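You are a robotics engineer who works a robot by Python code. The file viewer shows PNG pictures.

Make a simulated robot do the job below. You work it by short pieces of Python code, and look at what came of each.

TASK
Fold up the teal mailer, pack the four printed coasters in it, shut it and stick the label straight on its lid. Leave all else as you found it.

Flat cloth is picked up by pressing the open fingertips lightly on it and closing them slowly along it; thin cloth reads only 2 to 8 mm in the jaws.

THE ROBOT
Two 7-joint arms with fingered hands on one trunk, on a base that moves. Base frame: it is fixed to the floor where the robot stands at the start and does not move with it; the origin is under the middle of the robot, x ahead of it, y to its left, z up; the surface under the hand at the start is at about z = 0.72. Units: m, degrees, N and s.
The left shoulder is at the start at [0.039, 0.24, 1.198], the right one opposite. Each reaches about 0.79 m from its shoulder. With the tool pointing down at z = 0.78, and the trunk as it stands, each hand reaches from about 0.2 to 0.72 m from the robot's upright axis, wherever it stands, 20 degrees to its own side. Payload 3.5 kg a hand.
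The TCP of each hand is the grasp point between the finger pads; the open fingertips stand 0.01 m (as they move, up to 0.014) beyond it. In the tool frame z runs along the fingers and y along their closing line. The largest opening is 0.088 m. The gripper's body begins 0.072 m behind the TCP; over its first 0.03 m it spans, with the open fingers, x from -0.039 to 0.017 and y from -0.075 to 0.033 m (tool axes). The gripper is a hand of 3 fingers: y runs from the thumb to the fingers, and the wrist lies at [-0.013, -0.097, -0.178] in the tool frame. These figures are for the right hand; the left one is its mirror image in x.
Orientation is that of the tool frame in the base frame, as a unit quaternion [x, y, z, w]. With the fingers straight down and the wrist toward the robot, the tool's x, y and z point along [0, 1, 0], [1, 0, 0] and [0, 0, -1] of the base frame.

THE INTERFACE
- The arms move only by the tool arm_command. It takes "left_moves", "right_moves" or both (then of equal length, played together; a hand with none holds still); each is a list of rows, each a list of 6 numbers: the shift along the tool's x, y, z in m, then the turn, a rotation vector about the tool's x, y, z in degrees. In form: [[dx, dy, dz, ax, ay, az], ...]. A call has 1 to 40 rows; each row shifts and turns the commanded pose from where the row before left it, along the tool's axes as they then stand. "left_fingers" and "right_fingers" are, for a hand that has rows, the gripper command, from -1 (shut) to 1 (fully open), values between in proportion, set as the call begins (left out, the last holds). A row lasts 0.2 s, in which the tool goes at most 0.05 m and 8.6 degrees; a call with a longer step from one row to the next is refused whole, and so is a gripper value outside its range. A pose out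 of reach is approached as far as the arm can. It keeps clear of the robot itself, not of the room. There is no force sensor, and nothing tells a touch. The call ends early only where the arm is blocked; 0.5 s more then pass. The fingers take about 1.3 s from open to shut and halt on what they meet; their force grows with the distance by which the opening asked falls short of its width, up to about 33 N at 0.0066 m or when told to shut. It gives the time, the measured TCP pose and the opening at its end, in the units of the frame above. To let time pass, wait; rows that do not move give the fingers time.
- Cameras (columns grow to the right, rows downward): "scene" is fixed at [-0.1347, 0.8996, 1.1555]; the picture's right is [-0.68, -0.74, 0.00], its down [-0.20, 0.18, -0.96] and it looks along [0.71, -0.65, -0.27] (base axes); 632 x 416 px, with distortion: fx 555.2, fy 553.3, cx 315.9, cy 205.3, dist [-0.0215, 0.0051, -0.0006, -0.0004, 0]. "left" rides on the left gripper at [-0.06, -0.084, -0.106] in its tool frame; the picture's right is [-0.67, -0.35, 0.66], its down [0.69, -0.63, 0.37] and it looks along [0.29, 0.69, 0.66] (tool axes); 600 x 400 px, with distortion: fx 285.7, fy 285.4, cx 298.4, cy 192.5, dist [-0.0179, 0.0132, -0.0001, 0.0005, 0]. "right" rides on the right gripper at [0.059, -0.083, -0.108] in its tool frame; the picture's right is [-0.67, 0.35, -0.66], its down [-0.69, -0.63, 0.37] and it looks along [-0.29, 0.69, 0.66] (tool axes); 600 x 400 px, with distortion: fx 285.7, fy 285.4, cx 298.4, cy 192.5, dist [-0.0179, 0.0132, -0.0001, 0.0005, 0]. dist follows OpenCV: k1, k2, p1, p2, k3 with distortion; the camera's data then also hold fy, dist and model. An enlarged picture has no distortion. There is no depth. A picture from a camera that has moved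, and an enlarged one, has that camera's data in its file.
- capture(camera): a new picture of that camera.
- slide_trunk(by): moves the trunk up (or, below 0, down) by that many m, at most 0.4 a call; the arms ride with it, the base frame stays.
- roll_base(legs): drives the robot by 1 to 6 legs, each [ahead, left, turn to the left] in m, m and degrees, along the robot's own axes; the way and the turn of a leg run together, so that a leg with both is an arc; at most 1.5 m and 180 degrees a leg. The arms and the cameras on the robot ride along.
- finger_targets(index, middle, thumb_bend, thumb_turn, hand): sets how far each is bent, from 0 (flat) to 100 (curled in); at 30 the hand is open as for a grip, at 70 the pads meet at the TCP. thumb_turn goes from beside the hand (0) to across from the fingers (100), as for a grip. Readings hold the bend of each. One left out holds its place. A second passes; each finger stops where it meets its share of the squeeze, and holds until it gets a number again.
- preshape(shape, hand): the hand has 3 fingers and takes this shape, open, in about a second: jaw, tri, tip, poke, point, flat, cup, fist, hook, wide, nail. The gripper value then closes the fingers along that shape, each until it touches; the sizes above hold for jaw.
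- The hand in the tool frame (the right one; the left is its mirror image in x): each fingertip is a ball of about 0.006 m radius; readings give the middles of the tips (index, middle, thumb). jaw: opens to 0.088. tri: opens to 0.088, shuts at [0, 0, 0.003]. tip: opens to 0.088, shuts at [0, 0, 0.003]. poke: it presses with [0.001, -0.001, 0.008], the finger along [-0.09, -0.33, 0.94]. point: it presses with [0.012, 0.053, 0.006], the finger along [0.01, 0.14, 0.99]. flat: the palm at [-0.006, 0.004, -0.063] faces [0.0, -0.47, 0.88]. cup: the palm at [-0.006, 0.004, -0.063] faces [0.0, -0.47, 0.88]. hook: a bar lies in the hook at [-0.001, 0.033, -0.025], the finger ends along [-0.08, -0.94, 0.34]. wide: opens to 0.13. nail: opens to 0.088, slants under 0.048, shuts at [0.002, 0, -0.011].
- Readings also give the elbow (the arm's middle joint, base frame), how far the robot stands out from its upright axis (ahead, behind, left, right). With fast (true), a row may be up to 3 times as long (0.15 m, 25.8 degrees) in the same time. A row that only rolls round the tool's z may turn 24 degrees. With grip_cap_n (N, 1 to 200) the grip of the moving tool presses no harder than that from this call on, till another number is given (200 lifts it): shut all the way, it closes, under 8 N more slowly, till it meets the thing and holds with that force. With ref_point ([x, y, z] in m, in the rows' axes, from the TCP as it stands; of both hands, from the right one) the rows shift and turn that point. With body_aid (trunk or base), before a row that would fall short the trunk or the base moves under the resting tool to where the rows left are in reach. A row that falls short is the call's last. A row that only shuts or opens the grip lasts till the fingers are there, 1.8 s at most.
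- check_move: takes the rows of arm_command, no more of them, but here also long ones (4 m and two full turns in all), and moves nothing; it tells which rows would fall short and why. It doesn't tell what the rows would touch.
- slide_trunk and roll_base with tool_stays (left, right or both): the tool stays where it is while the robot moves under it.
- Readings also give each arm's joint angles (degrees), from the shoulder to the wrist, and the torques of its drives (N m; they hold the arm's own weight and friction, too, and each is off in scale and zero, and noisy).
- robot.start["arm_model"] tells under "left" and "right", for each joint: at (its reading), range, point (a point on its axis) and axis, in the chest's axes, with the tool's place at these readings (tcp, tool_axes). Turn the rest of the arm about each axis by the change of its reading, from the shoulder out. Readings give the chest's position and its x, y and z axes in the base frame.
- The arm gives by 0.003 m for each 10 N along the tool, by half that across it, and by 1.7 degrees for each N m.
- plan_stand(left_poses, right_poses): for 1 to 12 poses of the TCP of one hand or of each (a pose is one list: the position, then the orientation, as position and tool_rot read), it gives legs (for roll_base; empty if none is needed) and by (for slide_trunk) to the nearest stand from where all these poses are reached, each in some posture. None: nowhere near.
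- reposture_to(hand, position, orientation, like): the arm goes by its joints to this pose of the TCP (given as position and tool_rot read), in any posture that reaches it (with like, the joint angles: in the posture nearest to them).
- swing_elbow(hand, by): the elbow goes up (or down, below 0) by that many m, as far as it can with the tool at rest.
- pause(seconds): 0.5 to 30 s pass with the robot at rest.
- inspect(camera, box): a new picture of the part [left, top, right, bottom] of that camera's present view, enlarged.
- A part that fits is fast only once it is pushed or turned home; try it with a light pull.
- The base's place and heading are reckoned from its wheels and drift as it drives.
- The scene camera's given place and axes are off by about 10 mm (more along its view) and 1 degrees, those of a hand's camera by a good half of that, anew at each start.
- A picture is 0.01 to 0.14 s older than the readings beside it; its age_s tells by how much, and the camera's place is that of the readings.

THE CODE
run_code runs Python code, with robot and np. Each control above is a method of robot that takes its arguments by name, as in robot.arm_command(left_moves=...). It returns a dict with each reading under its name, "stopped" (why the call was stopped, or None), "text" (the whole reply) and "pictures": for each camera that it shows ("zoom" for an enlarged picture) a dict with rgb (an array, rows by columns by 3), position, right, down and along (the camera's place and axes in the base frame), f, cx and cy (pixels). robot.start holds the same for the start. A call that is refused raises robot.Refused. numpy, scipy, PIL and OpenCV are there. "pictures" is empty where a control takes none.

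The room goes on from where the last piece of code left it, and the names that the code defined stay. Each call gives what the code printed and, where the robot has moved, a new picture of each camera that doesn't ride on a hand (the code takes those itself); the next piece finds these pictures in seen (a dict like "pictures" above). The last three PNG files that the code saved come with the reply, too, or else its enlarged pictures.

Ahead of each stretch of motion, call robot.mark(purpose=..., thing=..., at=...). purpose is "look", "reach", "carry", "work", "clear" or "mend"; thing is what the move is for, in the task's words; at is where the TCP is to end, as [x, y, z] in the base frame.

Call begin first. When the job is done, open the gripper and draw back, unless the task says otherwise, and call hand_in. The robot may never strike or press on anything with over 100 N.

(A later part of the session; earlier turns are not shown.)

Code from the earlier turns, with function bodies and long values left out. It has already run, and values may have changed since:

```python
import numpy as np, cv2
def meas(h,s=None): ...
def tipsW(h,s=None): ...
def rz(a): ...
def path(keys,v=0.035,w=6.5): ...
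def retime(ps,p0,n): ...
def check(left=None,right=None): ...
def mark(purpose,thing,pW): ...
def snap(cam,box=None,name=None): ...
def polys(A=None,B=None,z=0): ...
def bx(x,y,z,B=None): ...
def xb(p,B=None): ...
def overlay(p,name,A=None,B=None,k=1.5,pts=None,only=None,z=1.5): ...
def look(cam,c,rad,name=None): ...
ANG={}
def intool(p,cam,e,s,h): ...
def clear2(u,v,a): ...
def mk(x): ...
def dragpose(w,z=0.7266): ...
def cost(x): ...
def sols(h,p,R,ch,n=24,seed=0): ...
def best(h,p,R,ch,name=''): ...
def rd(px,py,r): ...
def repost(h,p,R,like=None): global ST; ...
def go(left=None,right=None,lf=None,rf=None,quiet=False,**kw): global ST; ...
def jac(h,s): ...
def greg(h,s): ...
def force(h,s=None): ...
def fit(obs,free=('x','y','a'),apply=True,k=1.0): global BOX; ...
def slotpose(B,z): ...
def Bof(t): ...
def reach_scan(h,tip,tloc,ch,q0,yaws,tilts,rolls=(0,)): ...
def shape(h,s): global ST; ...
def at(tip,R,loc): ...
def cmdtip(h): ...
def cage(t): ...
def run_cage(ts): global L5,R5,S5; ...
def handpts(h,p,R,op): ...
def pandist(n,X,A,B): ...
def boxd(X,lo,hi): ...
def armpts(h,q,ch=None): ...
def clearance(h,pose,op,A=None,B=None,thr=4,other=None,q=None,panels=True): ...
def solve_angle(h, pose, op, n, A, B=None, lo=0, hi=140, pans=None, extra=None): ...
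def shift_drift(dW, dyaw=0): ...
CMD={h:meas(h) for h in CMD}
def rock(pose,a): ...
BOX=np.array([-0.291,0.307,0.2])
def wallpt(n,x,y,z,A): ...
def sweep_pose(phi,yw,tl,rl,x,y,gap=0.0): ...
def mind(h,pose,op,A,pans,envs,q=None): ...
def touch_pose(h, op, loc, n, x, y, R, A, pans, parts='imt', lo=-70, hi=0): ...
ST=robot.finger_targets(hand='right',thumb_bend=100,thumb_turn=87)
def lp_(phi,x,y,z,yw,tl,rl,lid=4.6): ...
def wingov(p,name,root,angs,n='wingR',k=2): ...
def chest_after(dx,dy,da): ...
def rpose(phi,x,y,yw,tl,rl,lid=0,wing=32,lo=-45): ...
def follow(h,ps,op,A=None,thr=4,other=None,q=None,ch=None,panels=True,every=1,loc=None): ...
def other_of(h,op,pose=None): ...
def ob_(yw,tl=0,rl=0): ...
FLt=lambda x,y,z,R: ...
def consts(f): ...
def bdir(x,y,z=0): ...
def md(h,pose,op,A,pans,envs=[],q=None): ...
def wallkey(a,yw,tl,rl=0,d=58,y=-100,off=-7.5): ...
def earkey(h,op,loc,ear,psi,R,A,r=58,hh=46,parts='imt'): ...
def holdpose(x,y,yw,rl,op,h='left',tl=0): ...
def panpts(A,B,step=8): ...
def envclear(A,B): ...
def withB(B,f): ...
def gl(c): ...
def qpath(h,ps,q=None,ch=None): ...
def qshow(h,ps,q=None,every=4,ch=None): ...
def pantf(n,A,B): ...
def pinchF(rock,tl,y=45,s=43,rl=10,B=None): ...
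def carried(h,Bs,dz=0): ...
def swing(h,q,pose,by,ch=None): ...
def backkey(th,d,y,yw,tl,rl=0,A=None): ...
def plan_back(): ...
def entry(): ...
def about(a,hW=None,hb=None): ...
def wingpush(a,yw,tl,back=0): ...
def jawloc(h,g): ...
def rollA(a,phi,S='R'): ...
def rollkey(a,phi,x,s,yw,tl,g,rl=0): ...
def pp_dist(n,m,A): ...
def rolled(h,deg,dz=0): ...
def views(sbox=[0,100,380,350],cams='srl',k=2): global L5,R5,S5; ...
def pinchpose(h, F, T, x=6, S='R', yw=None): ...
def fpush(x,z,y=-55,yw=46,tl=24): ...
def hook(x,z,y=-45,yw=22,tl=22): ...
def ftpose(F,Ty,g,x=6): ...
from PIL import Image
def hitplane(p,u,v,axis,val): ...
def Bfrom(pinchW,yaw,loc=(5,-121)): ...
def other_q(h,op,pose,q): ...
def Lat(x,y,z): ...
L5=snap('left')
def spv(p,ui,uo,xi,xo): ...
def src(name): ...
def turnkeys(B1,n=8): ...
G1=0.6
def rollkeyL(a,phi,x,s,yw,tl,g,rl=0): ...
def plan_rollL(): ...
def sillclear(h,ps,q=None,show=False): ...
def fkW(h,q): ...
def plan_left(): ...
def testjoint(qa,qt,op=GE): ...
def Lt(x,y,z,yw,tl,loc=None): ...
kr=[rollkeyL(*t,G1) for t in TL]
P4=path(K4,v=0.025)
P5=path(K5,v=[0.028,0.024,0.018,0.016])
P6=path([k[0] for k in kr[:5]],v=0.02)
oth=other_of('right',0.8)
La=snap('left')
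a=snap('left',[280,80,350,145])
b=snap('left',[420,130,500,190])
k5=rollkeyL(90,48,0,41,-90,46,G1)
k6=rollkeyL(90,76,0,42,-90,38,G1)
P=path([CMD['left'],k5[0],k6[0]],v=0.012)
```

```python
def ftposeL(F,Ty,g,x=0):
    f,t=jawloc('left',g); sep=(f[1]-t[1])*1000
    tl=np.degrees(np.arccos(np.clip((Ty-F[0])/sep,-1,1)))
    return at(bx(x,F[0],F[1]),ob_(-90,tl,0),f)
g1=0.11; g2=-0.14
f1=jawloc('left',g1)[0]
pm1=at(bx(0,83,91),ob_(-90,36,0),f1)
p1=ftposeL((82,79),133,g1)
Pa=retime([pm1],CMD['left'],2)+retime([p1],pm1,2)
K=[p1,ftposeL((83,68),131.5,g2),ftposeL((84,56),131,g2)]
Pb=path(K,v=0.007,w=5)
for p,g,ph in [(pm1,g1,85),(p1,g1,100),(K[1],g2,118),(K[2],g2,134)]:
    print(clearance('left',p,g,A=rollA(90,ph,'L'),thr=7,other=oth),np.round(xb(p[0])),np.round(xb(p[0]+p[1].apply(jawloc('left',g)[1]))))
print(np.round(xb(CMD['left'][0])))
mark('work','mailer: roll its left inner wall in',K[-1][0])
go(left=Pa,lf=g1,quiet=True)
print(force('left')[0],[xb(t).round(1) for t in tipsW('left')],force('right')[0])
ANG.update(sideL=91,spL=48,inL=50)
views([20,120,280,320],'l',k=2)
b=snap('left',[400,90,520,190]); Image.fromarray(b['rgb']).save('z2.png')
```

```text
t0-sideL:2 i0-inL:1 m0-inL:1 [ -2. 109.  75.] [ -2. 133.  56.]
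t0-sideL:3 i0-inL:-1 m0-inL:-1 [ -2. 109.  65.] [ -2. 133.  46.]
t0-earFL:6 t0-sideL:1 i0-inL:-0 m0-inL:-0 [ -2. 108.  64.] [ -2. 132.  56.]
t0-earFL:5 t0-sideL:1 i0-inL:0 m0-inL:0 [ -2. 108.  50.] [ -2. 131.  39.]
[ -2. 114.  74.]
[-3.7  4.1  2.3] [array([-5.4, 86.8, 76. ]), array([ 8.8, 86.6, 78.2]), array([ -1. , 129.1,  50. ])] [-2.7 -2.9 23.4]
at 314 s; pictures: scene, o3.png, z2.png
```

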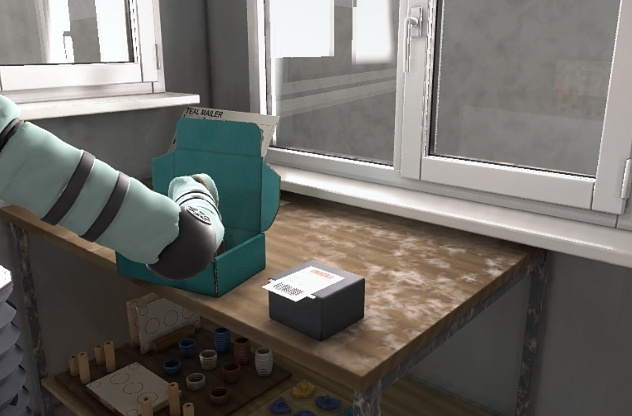

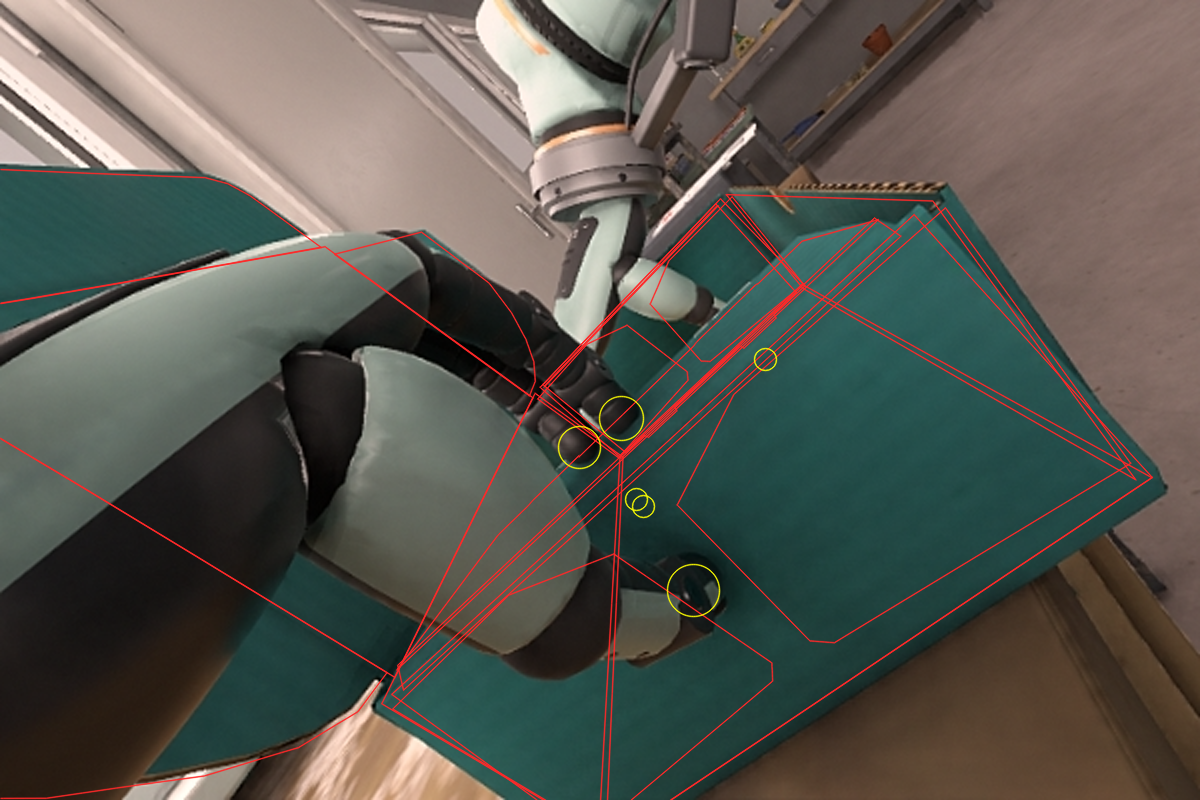

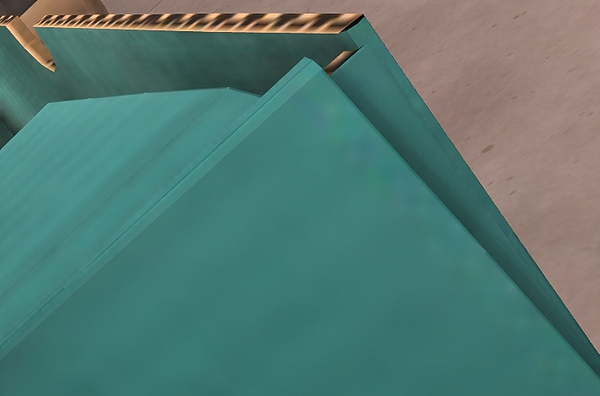

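```python
r=robot.capture(camera='left'); print({k:r[k] for k in r if k.startswith('left_f') or k.startswith('left_b') or k=='time'})
print(ST['left_finger_gap'],ST['left_bend'],ST['left_fingertips'],ST['time'])
fit([(L5,'inL',(-73.5,274,-1.5),(797,241)),(L5,'inL',(-76,202.5,-1.5),(877,220)),(L5,'sideL',(-80,196,-1.5),(918,208)),(L5,'sideL',(80,196,-1.5),(374,706)),(L5,'sideL',(-80,123,-1.5),(1166,486))],free=('sideL','spL','inL','x','y'),k=2,apply=False)
```

```text
{}
0.0404 [53.0, 51.0, 52.0, 100.0] [[-0.0055, 0.0255, 0.0034], [0.0087, 0.0269, 0.0017], [-0.001, -0.0242, 0.002]] 313.4
{'sideL': 90.5, 'spL': 80.1, 'inL': 17.7, 'x': -240.5, 'y': 244.2} res mm [[0.3, -0.3], [-0.4, 0.4], [0.9, 1.8], [2.8, 0.8], [-0.1, 0.3]]
at 316 s; pictures: none, as the robot has not moved
```

```python
K=[CMD['left'],ftposeL((85,67),130.5,g2),ftposeL((84,56),130.5,g2)]
Pb=path(K,v=0.007,w=5); print(len(Pb))
go(left=Pb)
print(force('left')[0],[xb(t).round(1) for t in tipsW('left')],force('right')[0])
ANG.update(sideL=90,spL=85,inL=48)
views([20,120,280,320],'rl',k=2)
b=snap('left',[340,30,480,130]); Image.fromarray(b['rgb']).save('z2.png')
```

```text
4
left W [-0.2685  0.3469  0.7705] err mm [ 0.8 -0.7  0.6] rot [-0.3 -0.3  0.3] gap 0.0484 bend [47.0, 47.0, 49.0, 100.0] q [ 45  44 -42  90 -94  50 112] elbow [-0.53  0.67  0.93]
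right W [-0.2233  0.2073  0.7307] err mm [ 4.3 -0.3  8.1] rot [ 0.3 -1.3 -0.2] gap 0.0768 bend [30.0, 30.0, 38.0, 97.0] q [ 54  33 -52  88  55 -64  43] elbow [-0.49 -0.08  0.93]
[-1.1  0.1  3.7] [array([-6.4, 77.7, 59.3]), array([ 6.8, 77.1, 58.4]), array([ -1.6, 135.5,  34.9])] [-1.6 -1.2 22.8]
at 321 s; pictures: scene, o2.png, o3.png, z2.png
```

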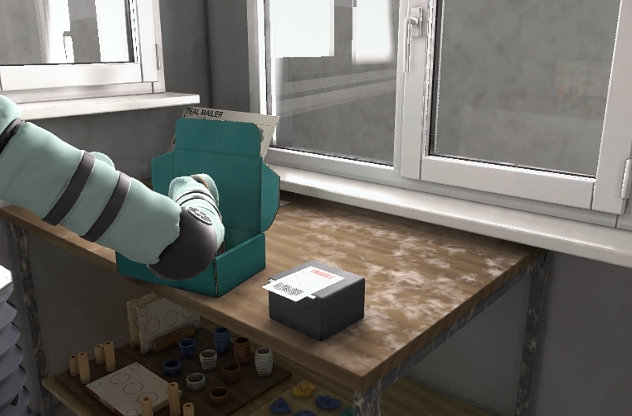

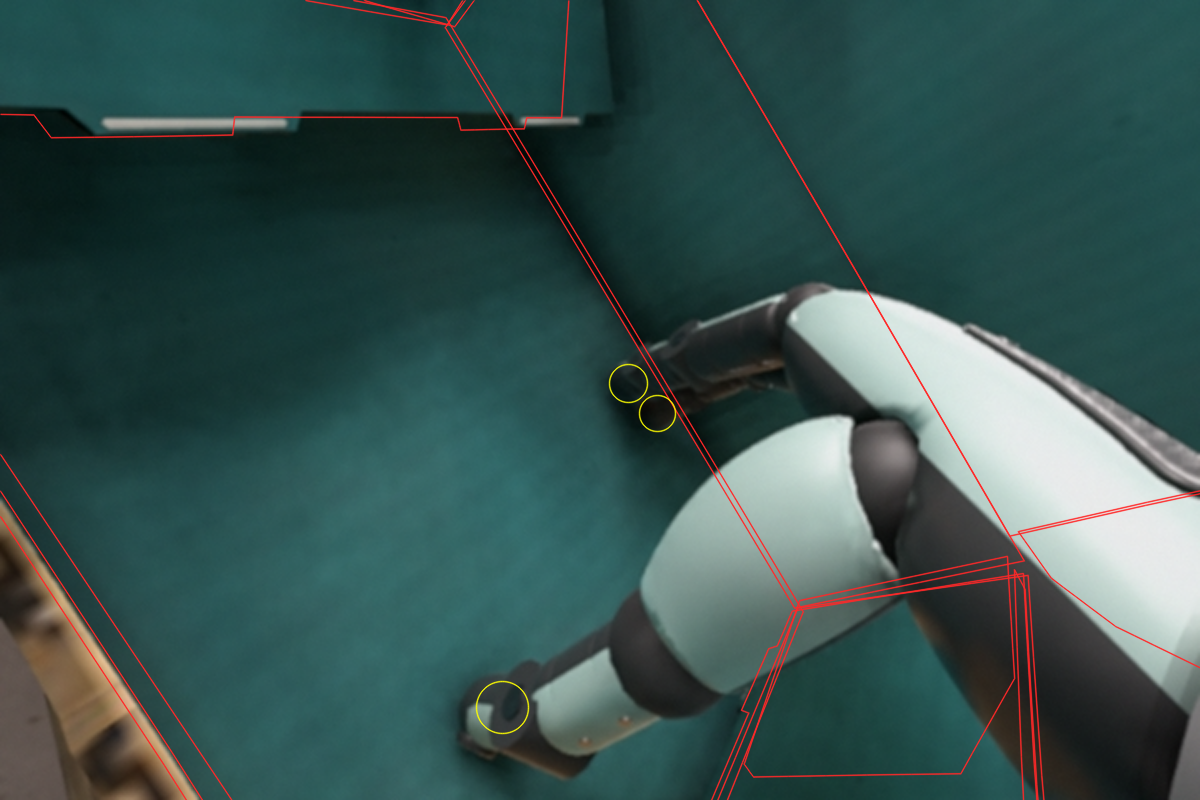

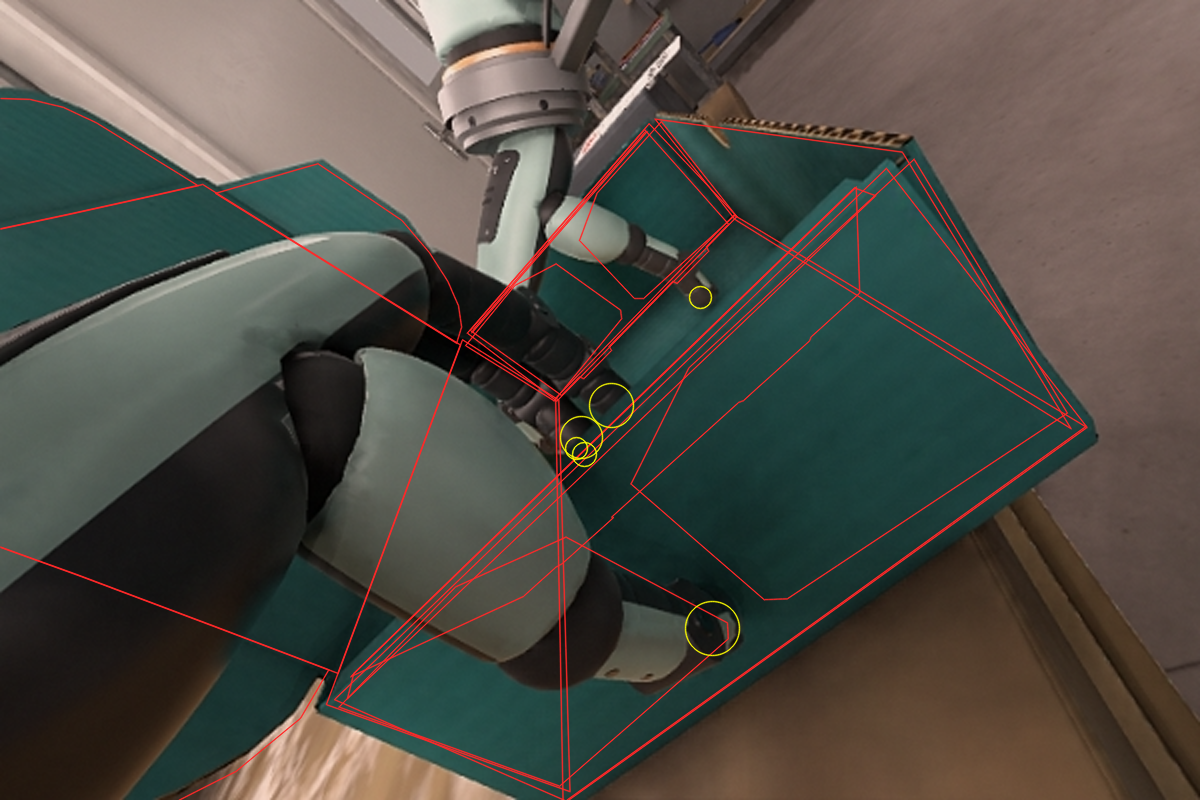

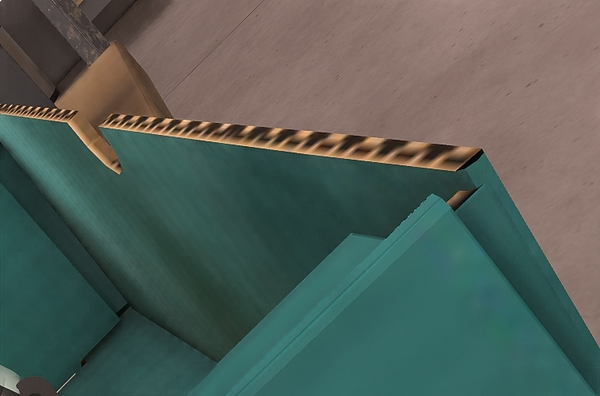

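```python
p3,g3=pinchpose('left',(31,36),(-8,30),x=0,S='L')
print(g3,np.round(xb(p3[0])),clearance('left',p3,g3,A=rollA(90,156,'L'),thr=6))
Pa=retime([p3],CMD['left'],5)
mark('work','mailer: press its left inner wall out until the tabs click',p3[0])
go(left=Pa,lf=g3)
print(force('left')[0],[xb(t).round(1) for t in tipsW('left')],force('right')[0])
ANG.update(sideL=90,spL=88,inL=68)
views([20,120,280,320],'rl',k=1.5)
```

```text
-0.38823492915843427 [ -1. 111.  36.] t0-earFL:5 t0-sideL:1 i0-inL:-1 m0-inL:-1
left W [-0.2694  0.3528  0.758 ] err mm [-0.3  1.4  1.7] rot [ 0.  -0.3  0.2] gap 0.032 bend [56.0, 56.0, 57.0, 100.0] q [  53   46  -51   90 -107   55  126] elbow [-0.5   0.67  0.96]
right W [-0.2233  0.2075  0.7306] err mm [ 4.3 -0.1  8. ] rot [ 0.3 -1.3 -0.1] gap 0.0762 bend [30.0, 30.0, 38.0, 97.0] q [ 54  33 -52  88  55 -64  43] elbow [-0.49 -0.08  0.93]
[-2.8  0.3  3.2] [array([-5.2, 91.4, 37.4]), array([ 8.9, 90.8, 38.2]), array([ -0.8, 131.9,  32.5])] [-0.9 -0.1 22.2]
at 323 s; pictures: scene, o2.png, o3.png
```

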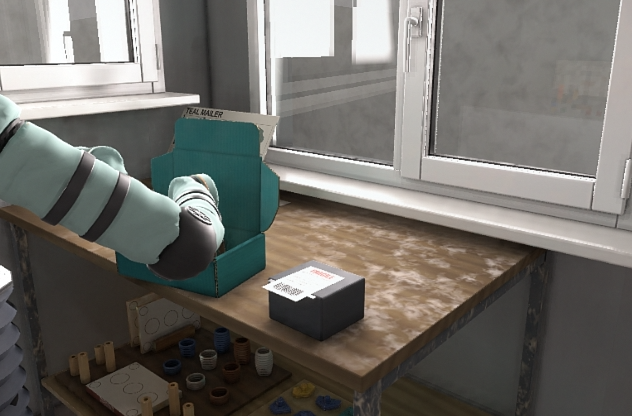

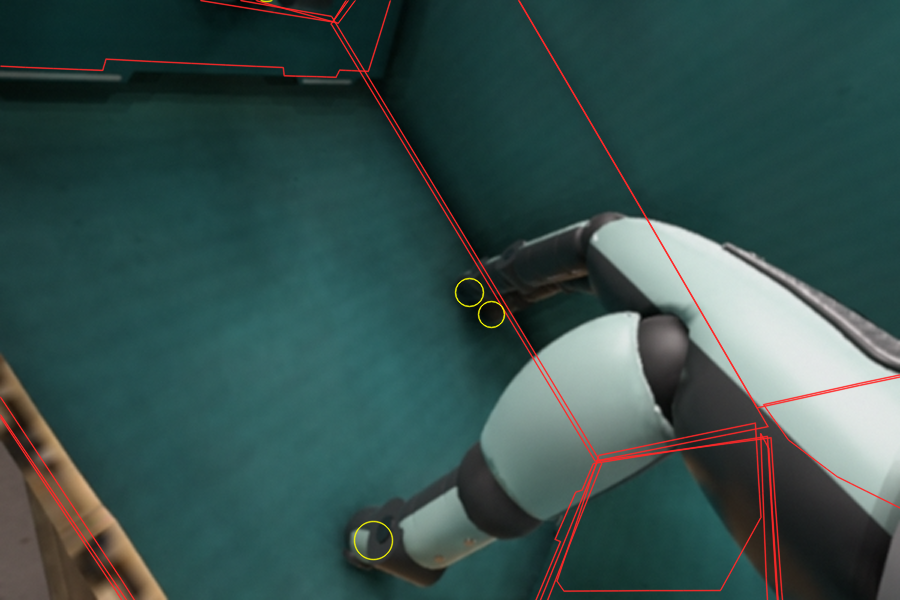

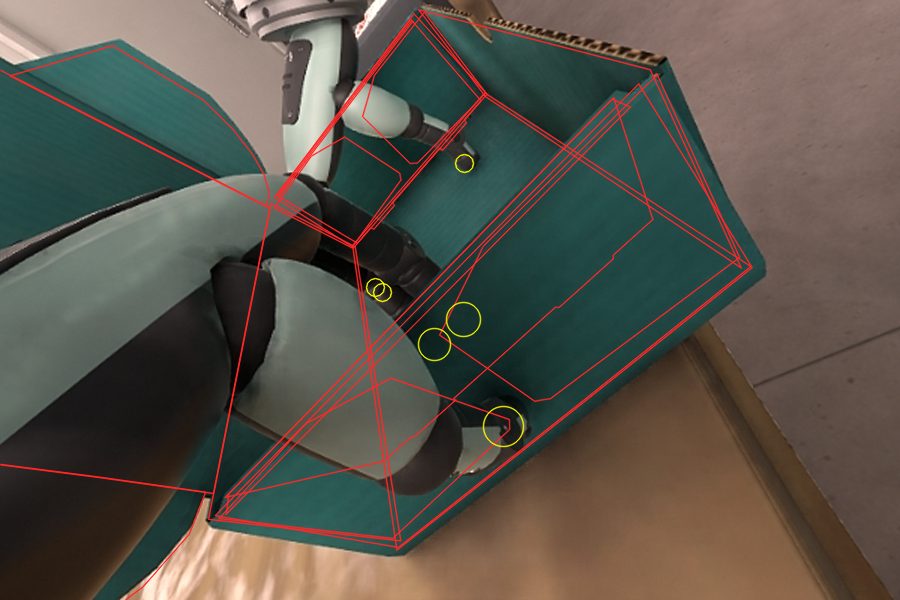

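```python
p4,g4=pinchpose('left',(13,17),(-8.5,17),x=0,S='L')
print(np.round(xb(p4[0]),1))
pm=(p4[0]+bdir(0,-3)+[0,0,0.007],ob_(-90,4,0))
go(left=[pm,p4,p4,p4,p4,p4],lf=-1)
print(force('left')[0],[xb(t).round(1) for t in tipsW('left')],force('right')[0])
ANG.update(sideL=90,spL=85,inL=95)
views([20,120,280,320],'rl',k=1.5)
b=snap('left',[230,0,330,70]); Image.fromarray(b['rgb']).save('z2.png')
```

```text
[ -1.  120.3  19.9]
left W [-0.2711  0.3558  0.7498] err mm [ 0.2 -4.1  9.3] rot [-0.8 -0.9 -0. ] gap 0.0245 bend [60.0, 59.0, 60.0, 100.0] q [  58   45  -56   89 -113   59  131] elbow [-0.48  0.66  0.97]
right W [-0.225   0.2079  0.7304] err mm [2.6 0.3 7.8] rot [ 0.4 -1.3 -0. ] gap 0.0762 bend [30.0, 30.0, 38.0, 97.0] q [ 54  33 -52  87  55 -64  42] elbow [-0.49 -0.08  0.93]
[ 2.5 -4.6 24.2] [array([-5.4, 98.2, 27.1]), array([ 6.8, 97.8, 27.5]), array([ -2. , 130.8,  28.3])] [-1.9 -0.2 23.7]
at 328 s; pictures: scene, o2.png, o3.png, z2.png
```

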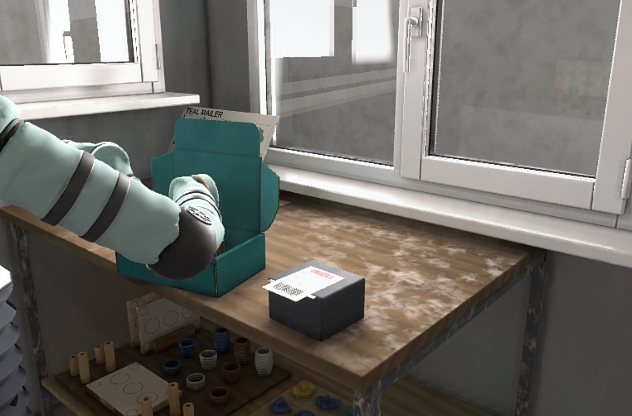

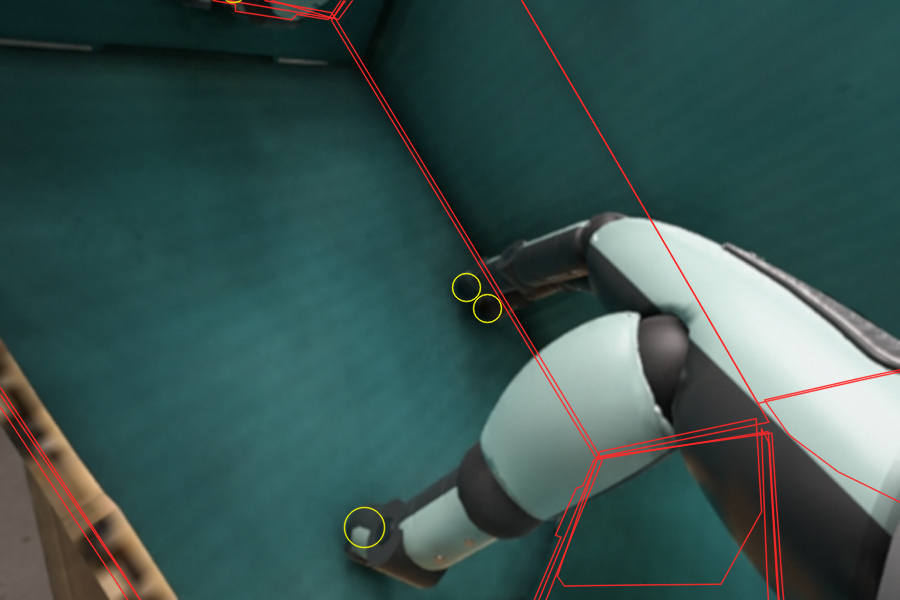

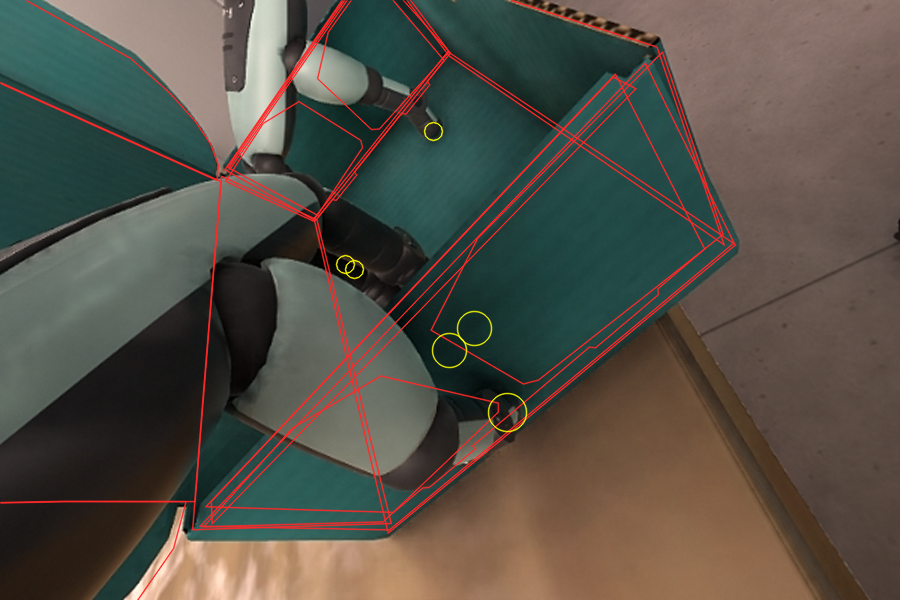

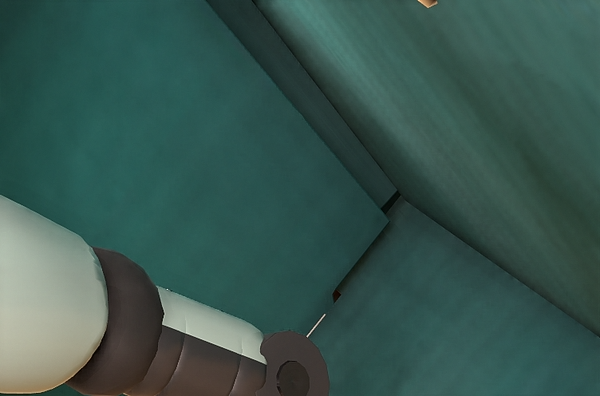

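```python
pc,Rc=CMD['left']
ps=[(pc+[0,0,0.005],ob_(-90,1,0)),(pc+[0,0,0.009],ob_(-90,3,0)),(pc+[0,0,0.0105],ob_(-90,5,0))]
go(left=ps+[ps[-1]]*2)
print(force('left')[0],[xb(t).round(1) for t in tipsW('left')],force('right')[0])
views([20,120,280,320],'rl',k=1.5)
```

```text
left W [-0.2715  0.3579  0.7507] err mm [-0.2 -2.  -0.3] rot [-0.  -0.1  0.2] gap 0.0235 bend [59.0, 58.0, 61.0, 100.0] q [  55   46  -54   90 -110   57  128] elbow [-0.49  0.67  0.96]
right W [-0.2232  0.2075  0.7301] err mm [ 4.4 -0.2  7.5] rot [ 0.4 -1.6  0.1] gap 0.0761 bend [30.0, 30.0, 38.0, 97.0] q [ 54  33 -52  88  55 -64  43] elbow [-0.49 -0.08  0.93]
[-0.2 -4.9  1.3] [array([ -6. , 100.4,  28.1]), array([ 8. , 99.8, 29.2]), array([ -1.9, 130.4,  28.2])] [-1.4  0.7 22.6]
at 332 s; pictures: scene, o2.png, o3.png
```

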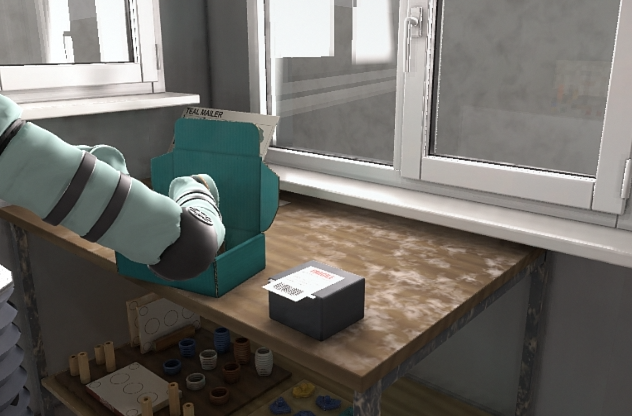

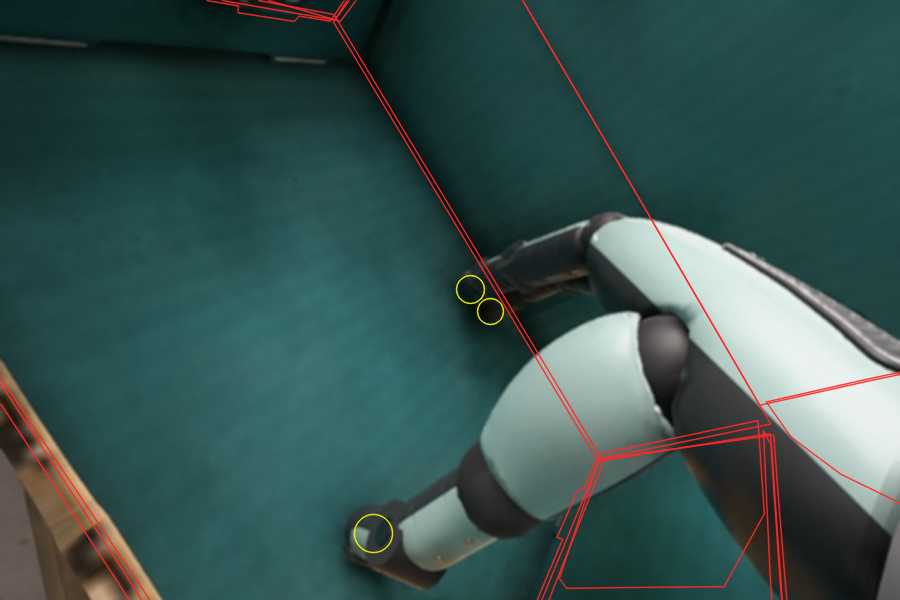

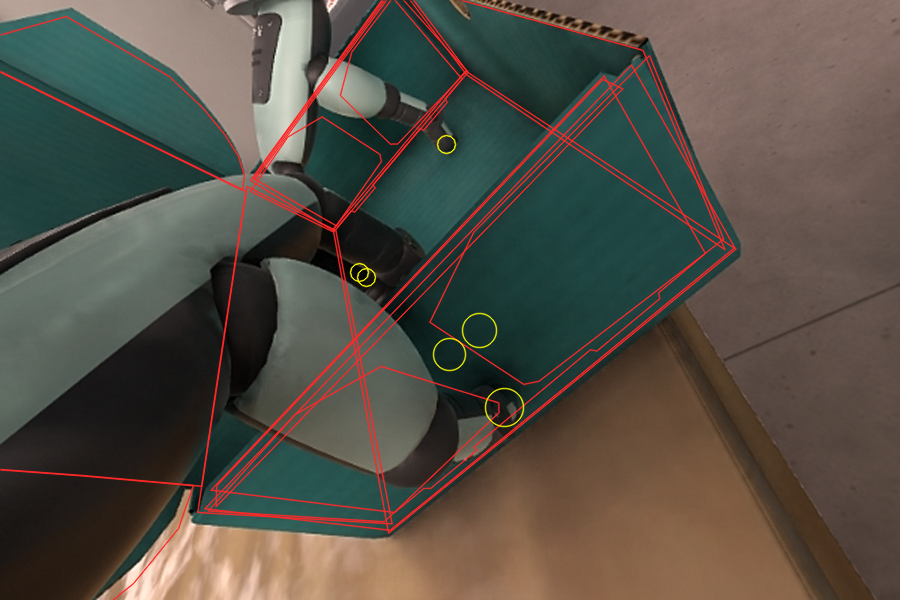

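```python
a=snap('right',[0,0,130,70]); Image.fromarray(a['rgb']).save('z1.png')
b=snap('right',[150,0,280,70]); Image.fromarray(b['rgb']).save('z2.png')
c=snap('left',[370,10,460,90]); Image.fromarray(c['rgb']).save('z3.png')
print(xb(a['position']),xb(c['position']))
```

```text
[-86.77469823  -7.54912934 117.41577829] [-49.30882533 198.65597841 129.33567584]
at 334 s; pictures: z1.png, z2.png, z3.png
```

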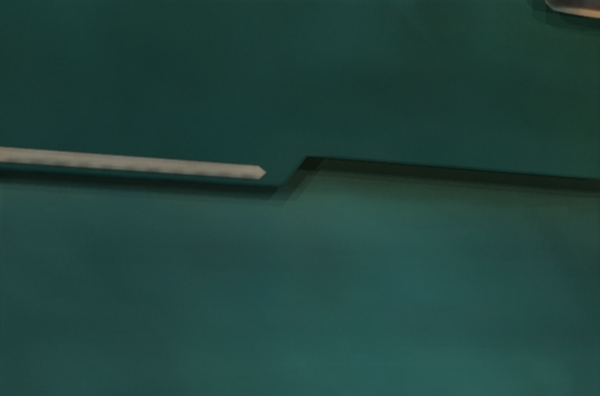

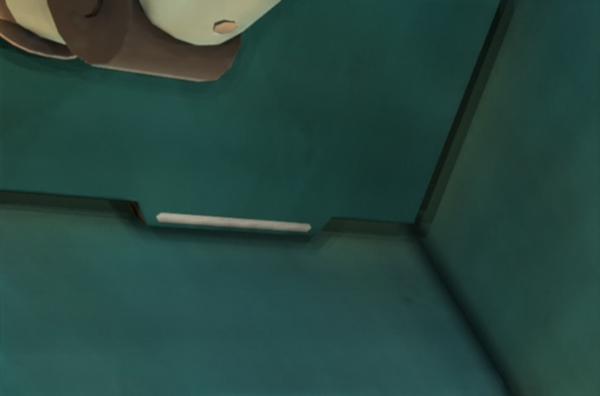

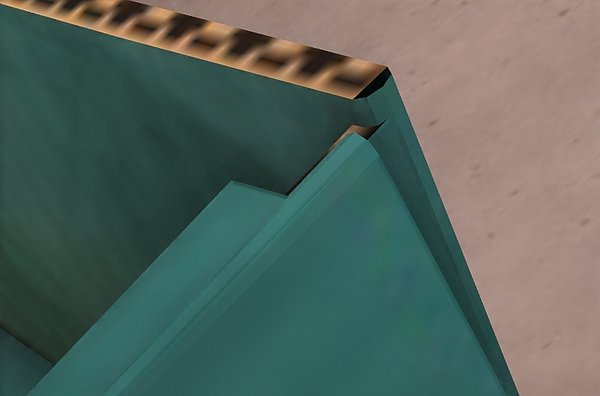

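```python
pc,Rc=CMD['left']
ps=[(pc,Rc),(pc,ob_(-90,4,0)),(pc,ob_(-90,3,0)),(pc,ob_(-90,2,0))]
go(left=ps+[ps[-1]]*2,lf=-1,grip_cap_n=200)
print(force('left')[0],[xb(t).round(1) for t in tipsW('left')],force('right')[0])
views([20,120,280,320],'rl',k=1.5)
```

```text
left W [-0.2718  0.3604  0.7498] err mm [-0.5  0.5 -1.2] rot [-0.1 -0.1 -0.1] gap 0.011 bend [70.0, 69.0, 65.0, 100.0] q [  57   46  -56   90 -112   59  130] elbow [-0.49  0.66  0.97]
right W [-0.2234  0.2077  0.7302] err mm [4.2 0.1 7.6] rot [ 0.3 -1.6 -0. ] gap 0.0761 bend [30.0, 30.0, 38.0, 97.0] q [ 54  33 -52  88  55 -64  43] elbow [-0.49 -0.08  0.93]
[-3.6  2.3 -0. ] [array([ -6.5, 113.9,  27.7]), array([  8.2, 112.4,  29. ]), array([ -1.7, 127.8,  29.1])] [-2.1 -2.  24.5]
at 338 s; pictures: scene, o2.png, o3.png
```

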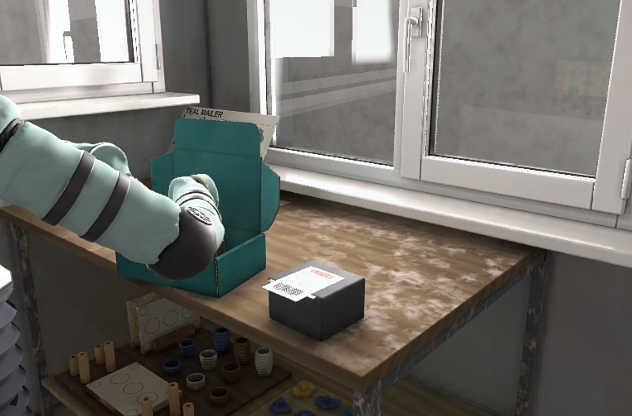

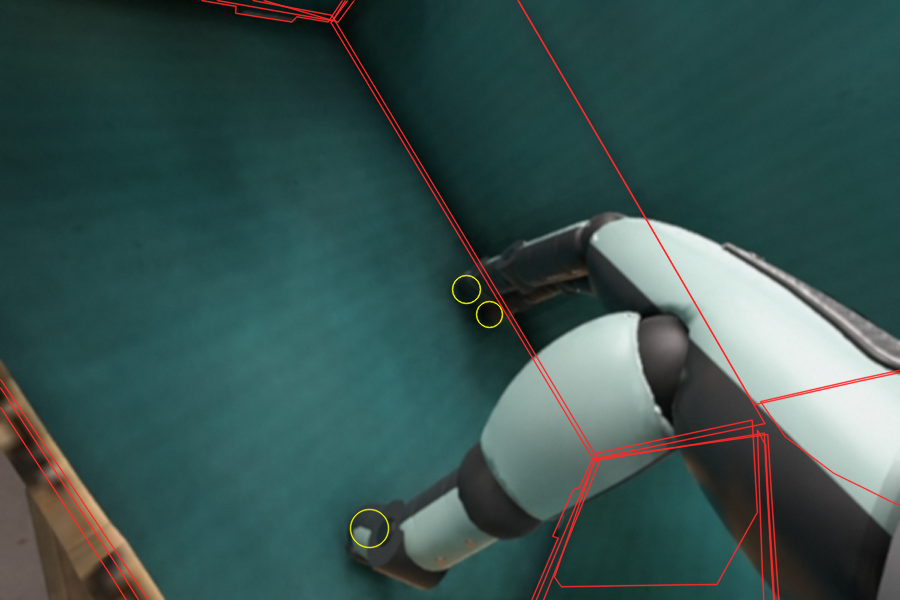

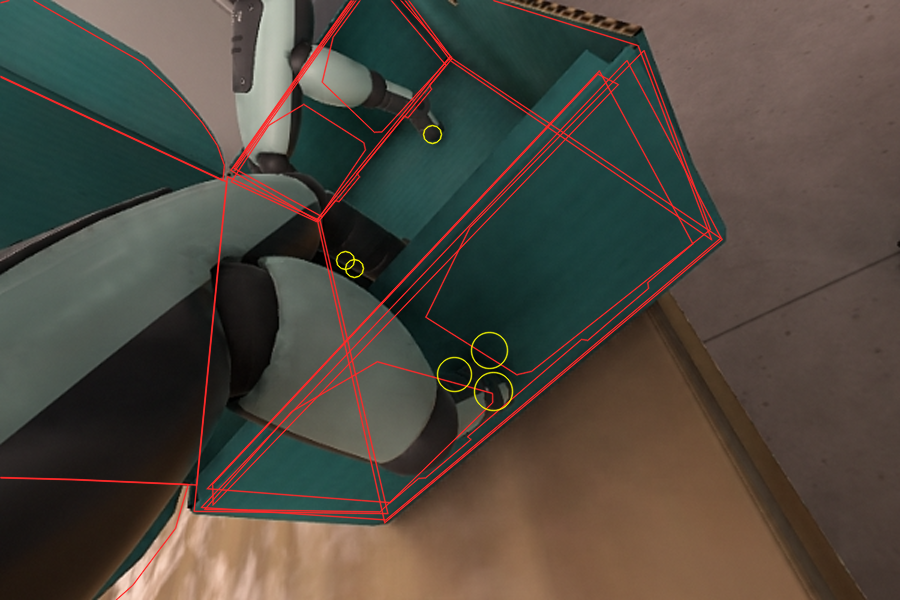

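```python
pc,Rc=CMD['left']; q0=xb(pc); print(q0)
tgt=(bx(q0[0],q0[1]+0.3,12),ob_(-90,2,0))
ps=[(pc,Rc)]+retime([tgt],(pc,Rc),5)
mark('work','mailer: press its left inner wall out until the tabs click',tgt[0])
go(left=ps,lf=-1,grip_cap_n=8)
print(force('left')[0],[xb(t).round(1) for t in tipsW('left')],force('right')[0])
ANG.update(spL=72,inL=108)
views([20,120,280,320],'l',k=1.5)
a=snap('left',[330,0,450,70]); Image.fromarray(a['rgb']).save('z1.png')
b=snap('right',[130,0,260,50]); Image.fromarray(b['rgb']).save('z2.png')
```

```text
[ -1.         120.27456647  30.37716763]
left W [-0.2708  0.3613  0.7337] err mm [0.6 1.2 1.1] rot [-0.  -0.2 -0.1] gap 0.0114 bend [68.0, 69.0, 66.0, 100.0] q [  56   45  -56   88 -112   57  128] elbow [-0.49  0.66  0.96]
right W [-0.2235  0.2072  0.7308] err mm [ 4.1 -0.5  8.2] rot [ 0.4 -1.3 -0.1] gap 0.0748 bend [30.0, 30.0, 38.0, 97.0] q [ 54  33 -52  88  55 -64  43] elbow [-0.49 -0.08  0.92]
[-3.   1.   6.2] [array([ -5.6, 112.3,  11.5]), array([  9.3, 112.5,  11.8]), array([  0.4, 130.4,  10.5])] [-1.6 -2.1 22.6]
at 341 s; pictures: scene, o3.png, z1.png, z2.png
```

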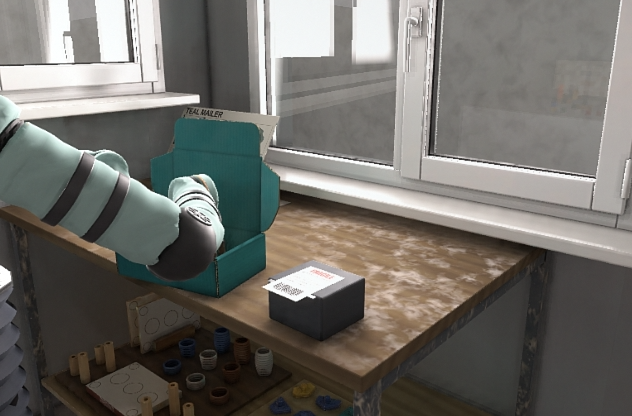

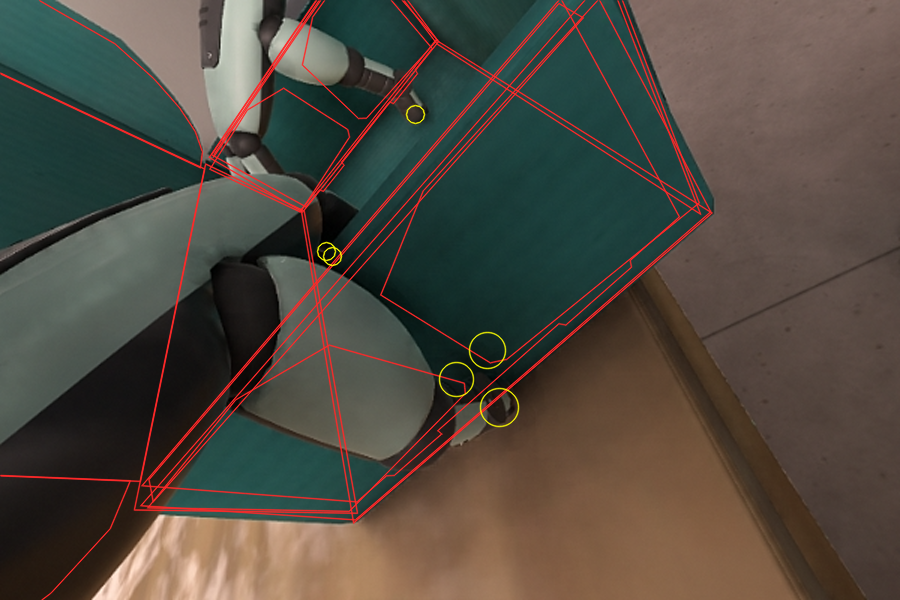

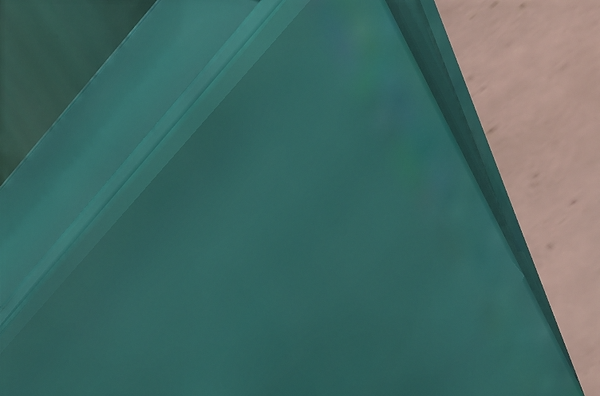

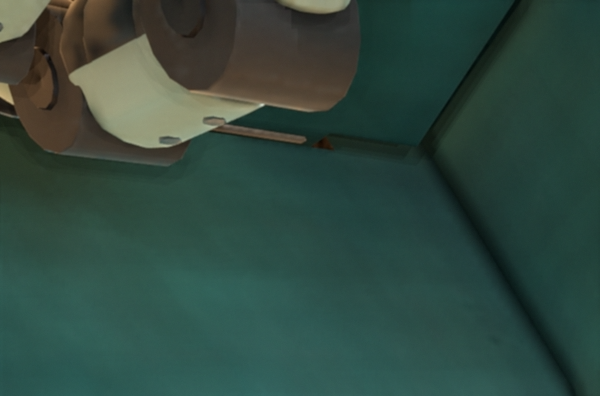

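```python
b=snap('right',[170,15,230,45]); im=np.clip(b['rgb'].astype(float)*2.2,0,255).astype(np.uint8); Image.fromarray(im).resize((1200,792),Image.LANCZOS).save('z2.png')
b2=snap('right',[0,0,70,35]); im=np.clip(b2['rgb'].astype(float)*2.2,0,255).astype(np.uint8); Image.fromarray(im).save('z3.png')
```

```text
at 344 s; pictures: z2.png, z3.png
```

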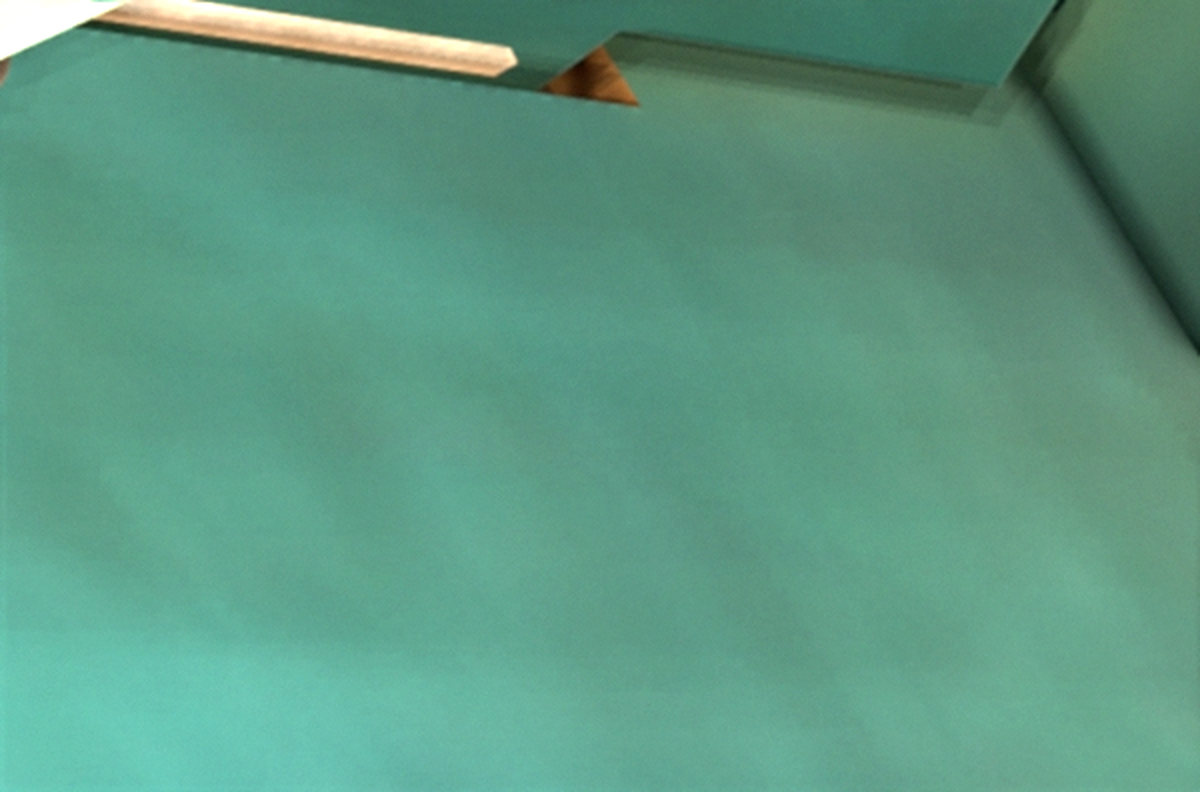

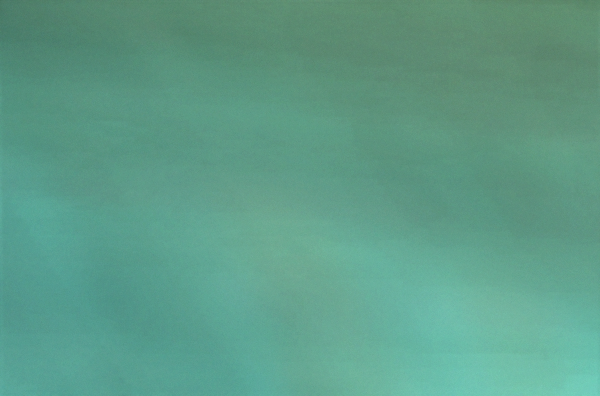

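```python
BF=np.array([-0.222,0.255,3.0])
pm,Rm=meas('left'); l=xb(pm)
p1=withB(BF,lambda:bx(*l)); p1[2]=CMD['left'][0][2]
R1=rz(BF[2]-BOX[2]-3)*CMD['left'][1]
PL=[CMD['left']]*2+retime([(p1,R1)],CMD['left'],5)
pR,RR=CMD['right']
HPn=withB(BF,lambda:holdpose(0,-40,24,0,1.0,h='right',tl=0)[0])
upR=(pR+[0,0,0.018],RR); hovR=(HPn[0]+[0,0,0.010],HPn[1])
PR=retime([upR],CMD['right'],2)+retime([hovR],upR,5)
print(withB(BF,lambda:clearance('right',hovR,1.0,thr=15)),envclear(ANG,BF)); print(sillclear('left',PL))
_=check(left=PL,right=PR)
mark('carry','mailer: slide it fully onto the table',p1)
go(left=PL,right=PR,lf=-1,rf=1.0,grip_cap_n=18)
BOX[:]=BF
print(force('left')[0],force('right')[0])
views([20,120,340,330],'srl',k=2)
```

```text
t0-base:12 i0-base:11 i-table:14 m0-base:10 m-table:13  minX -0.313
(132, 0, array([-0.49,  0.66,  0.96]), array([ 63.,  38., -57.,  64., -97.,  70.,  92.]), np.float64(0.0001))
every row is in reach
left fingertips at the last pose, as now bent (base frame): [[0.932, 0.399, 0.731], [0.934, 0.385, 0.731], [0.951, 0.396, 0.73]]
right fingertips at the last pose, as now bent (base frame): [[0.814, 0.326, 0.741], [0.802, 0.319, 0.739], [0.756, 0.404, 0.742]]
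left W [-0.2284  0.3754  0.7346] err mm [ 0.1 -1.   2. ] rot [-0.  -0.1 -0.1] gap 0.0091 bend [67.0, 70.0, 67.0, 100.0] q [ 63  39 -57  66 -97  70  94] elbow [-0.46  0.62  0.98]
right W [-0.2189  0.2137  0.7423] err mm [ 1.  -1.3 -0.3] rot [-0.2 -0.  -0.1] gap 0.0815 bend [30.0, 30.0, 34.0, 97.0] q [ 55  31 -51  88  53 -72  54] elbow [-0.48 -0.07  0.93]
[-3.6 -0.3  4.5] [-1.8 -0.2  1.7]
at 350 s; pictures: scene, o1.png, o2.png, o3.png
```

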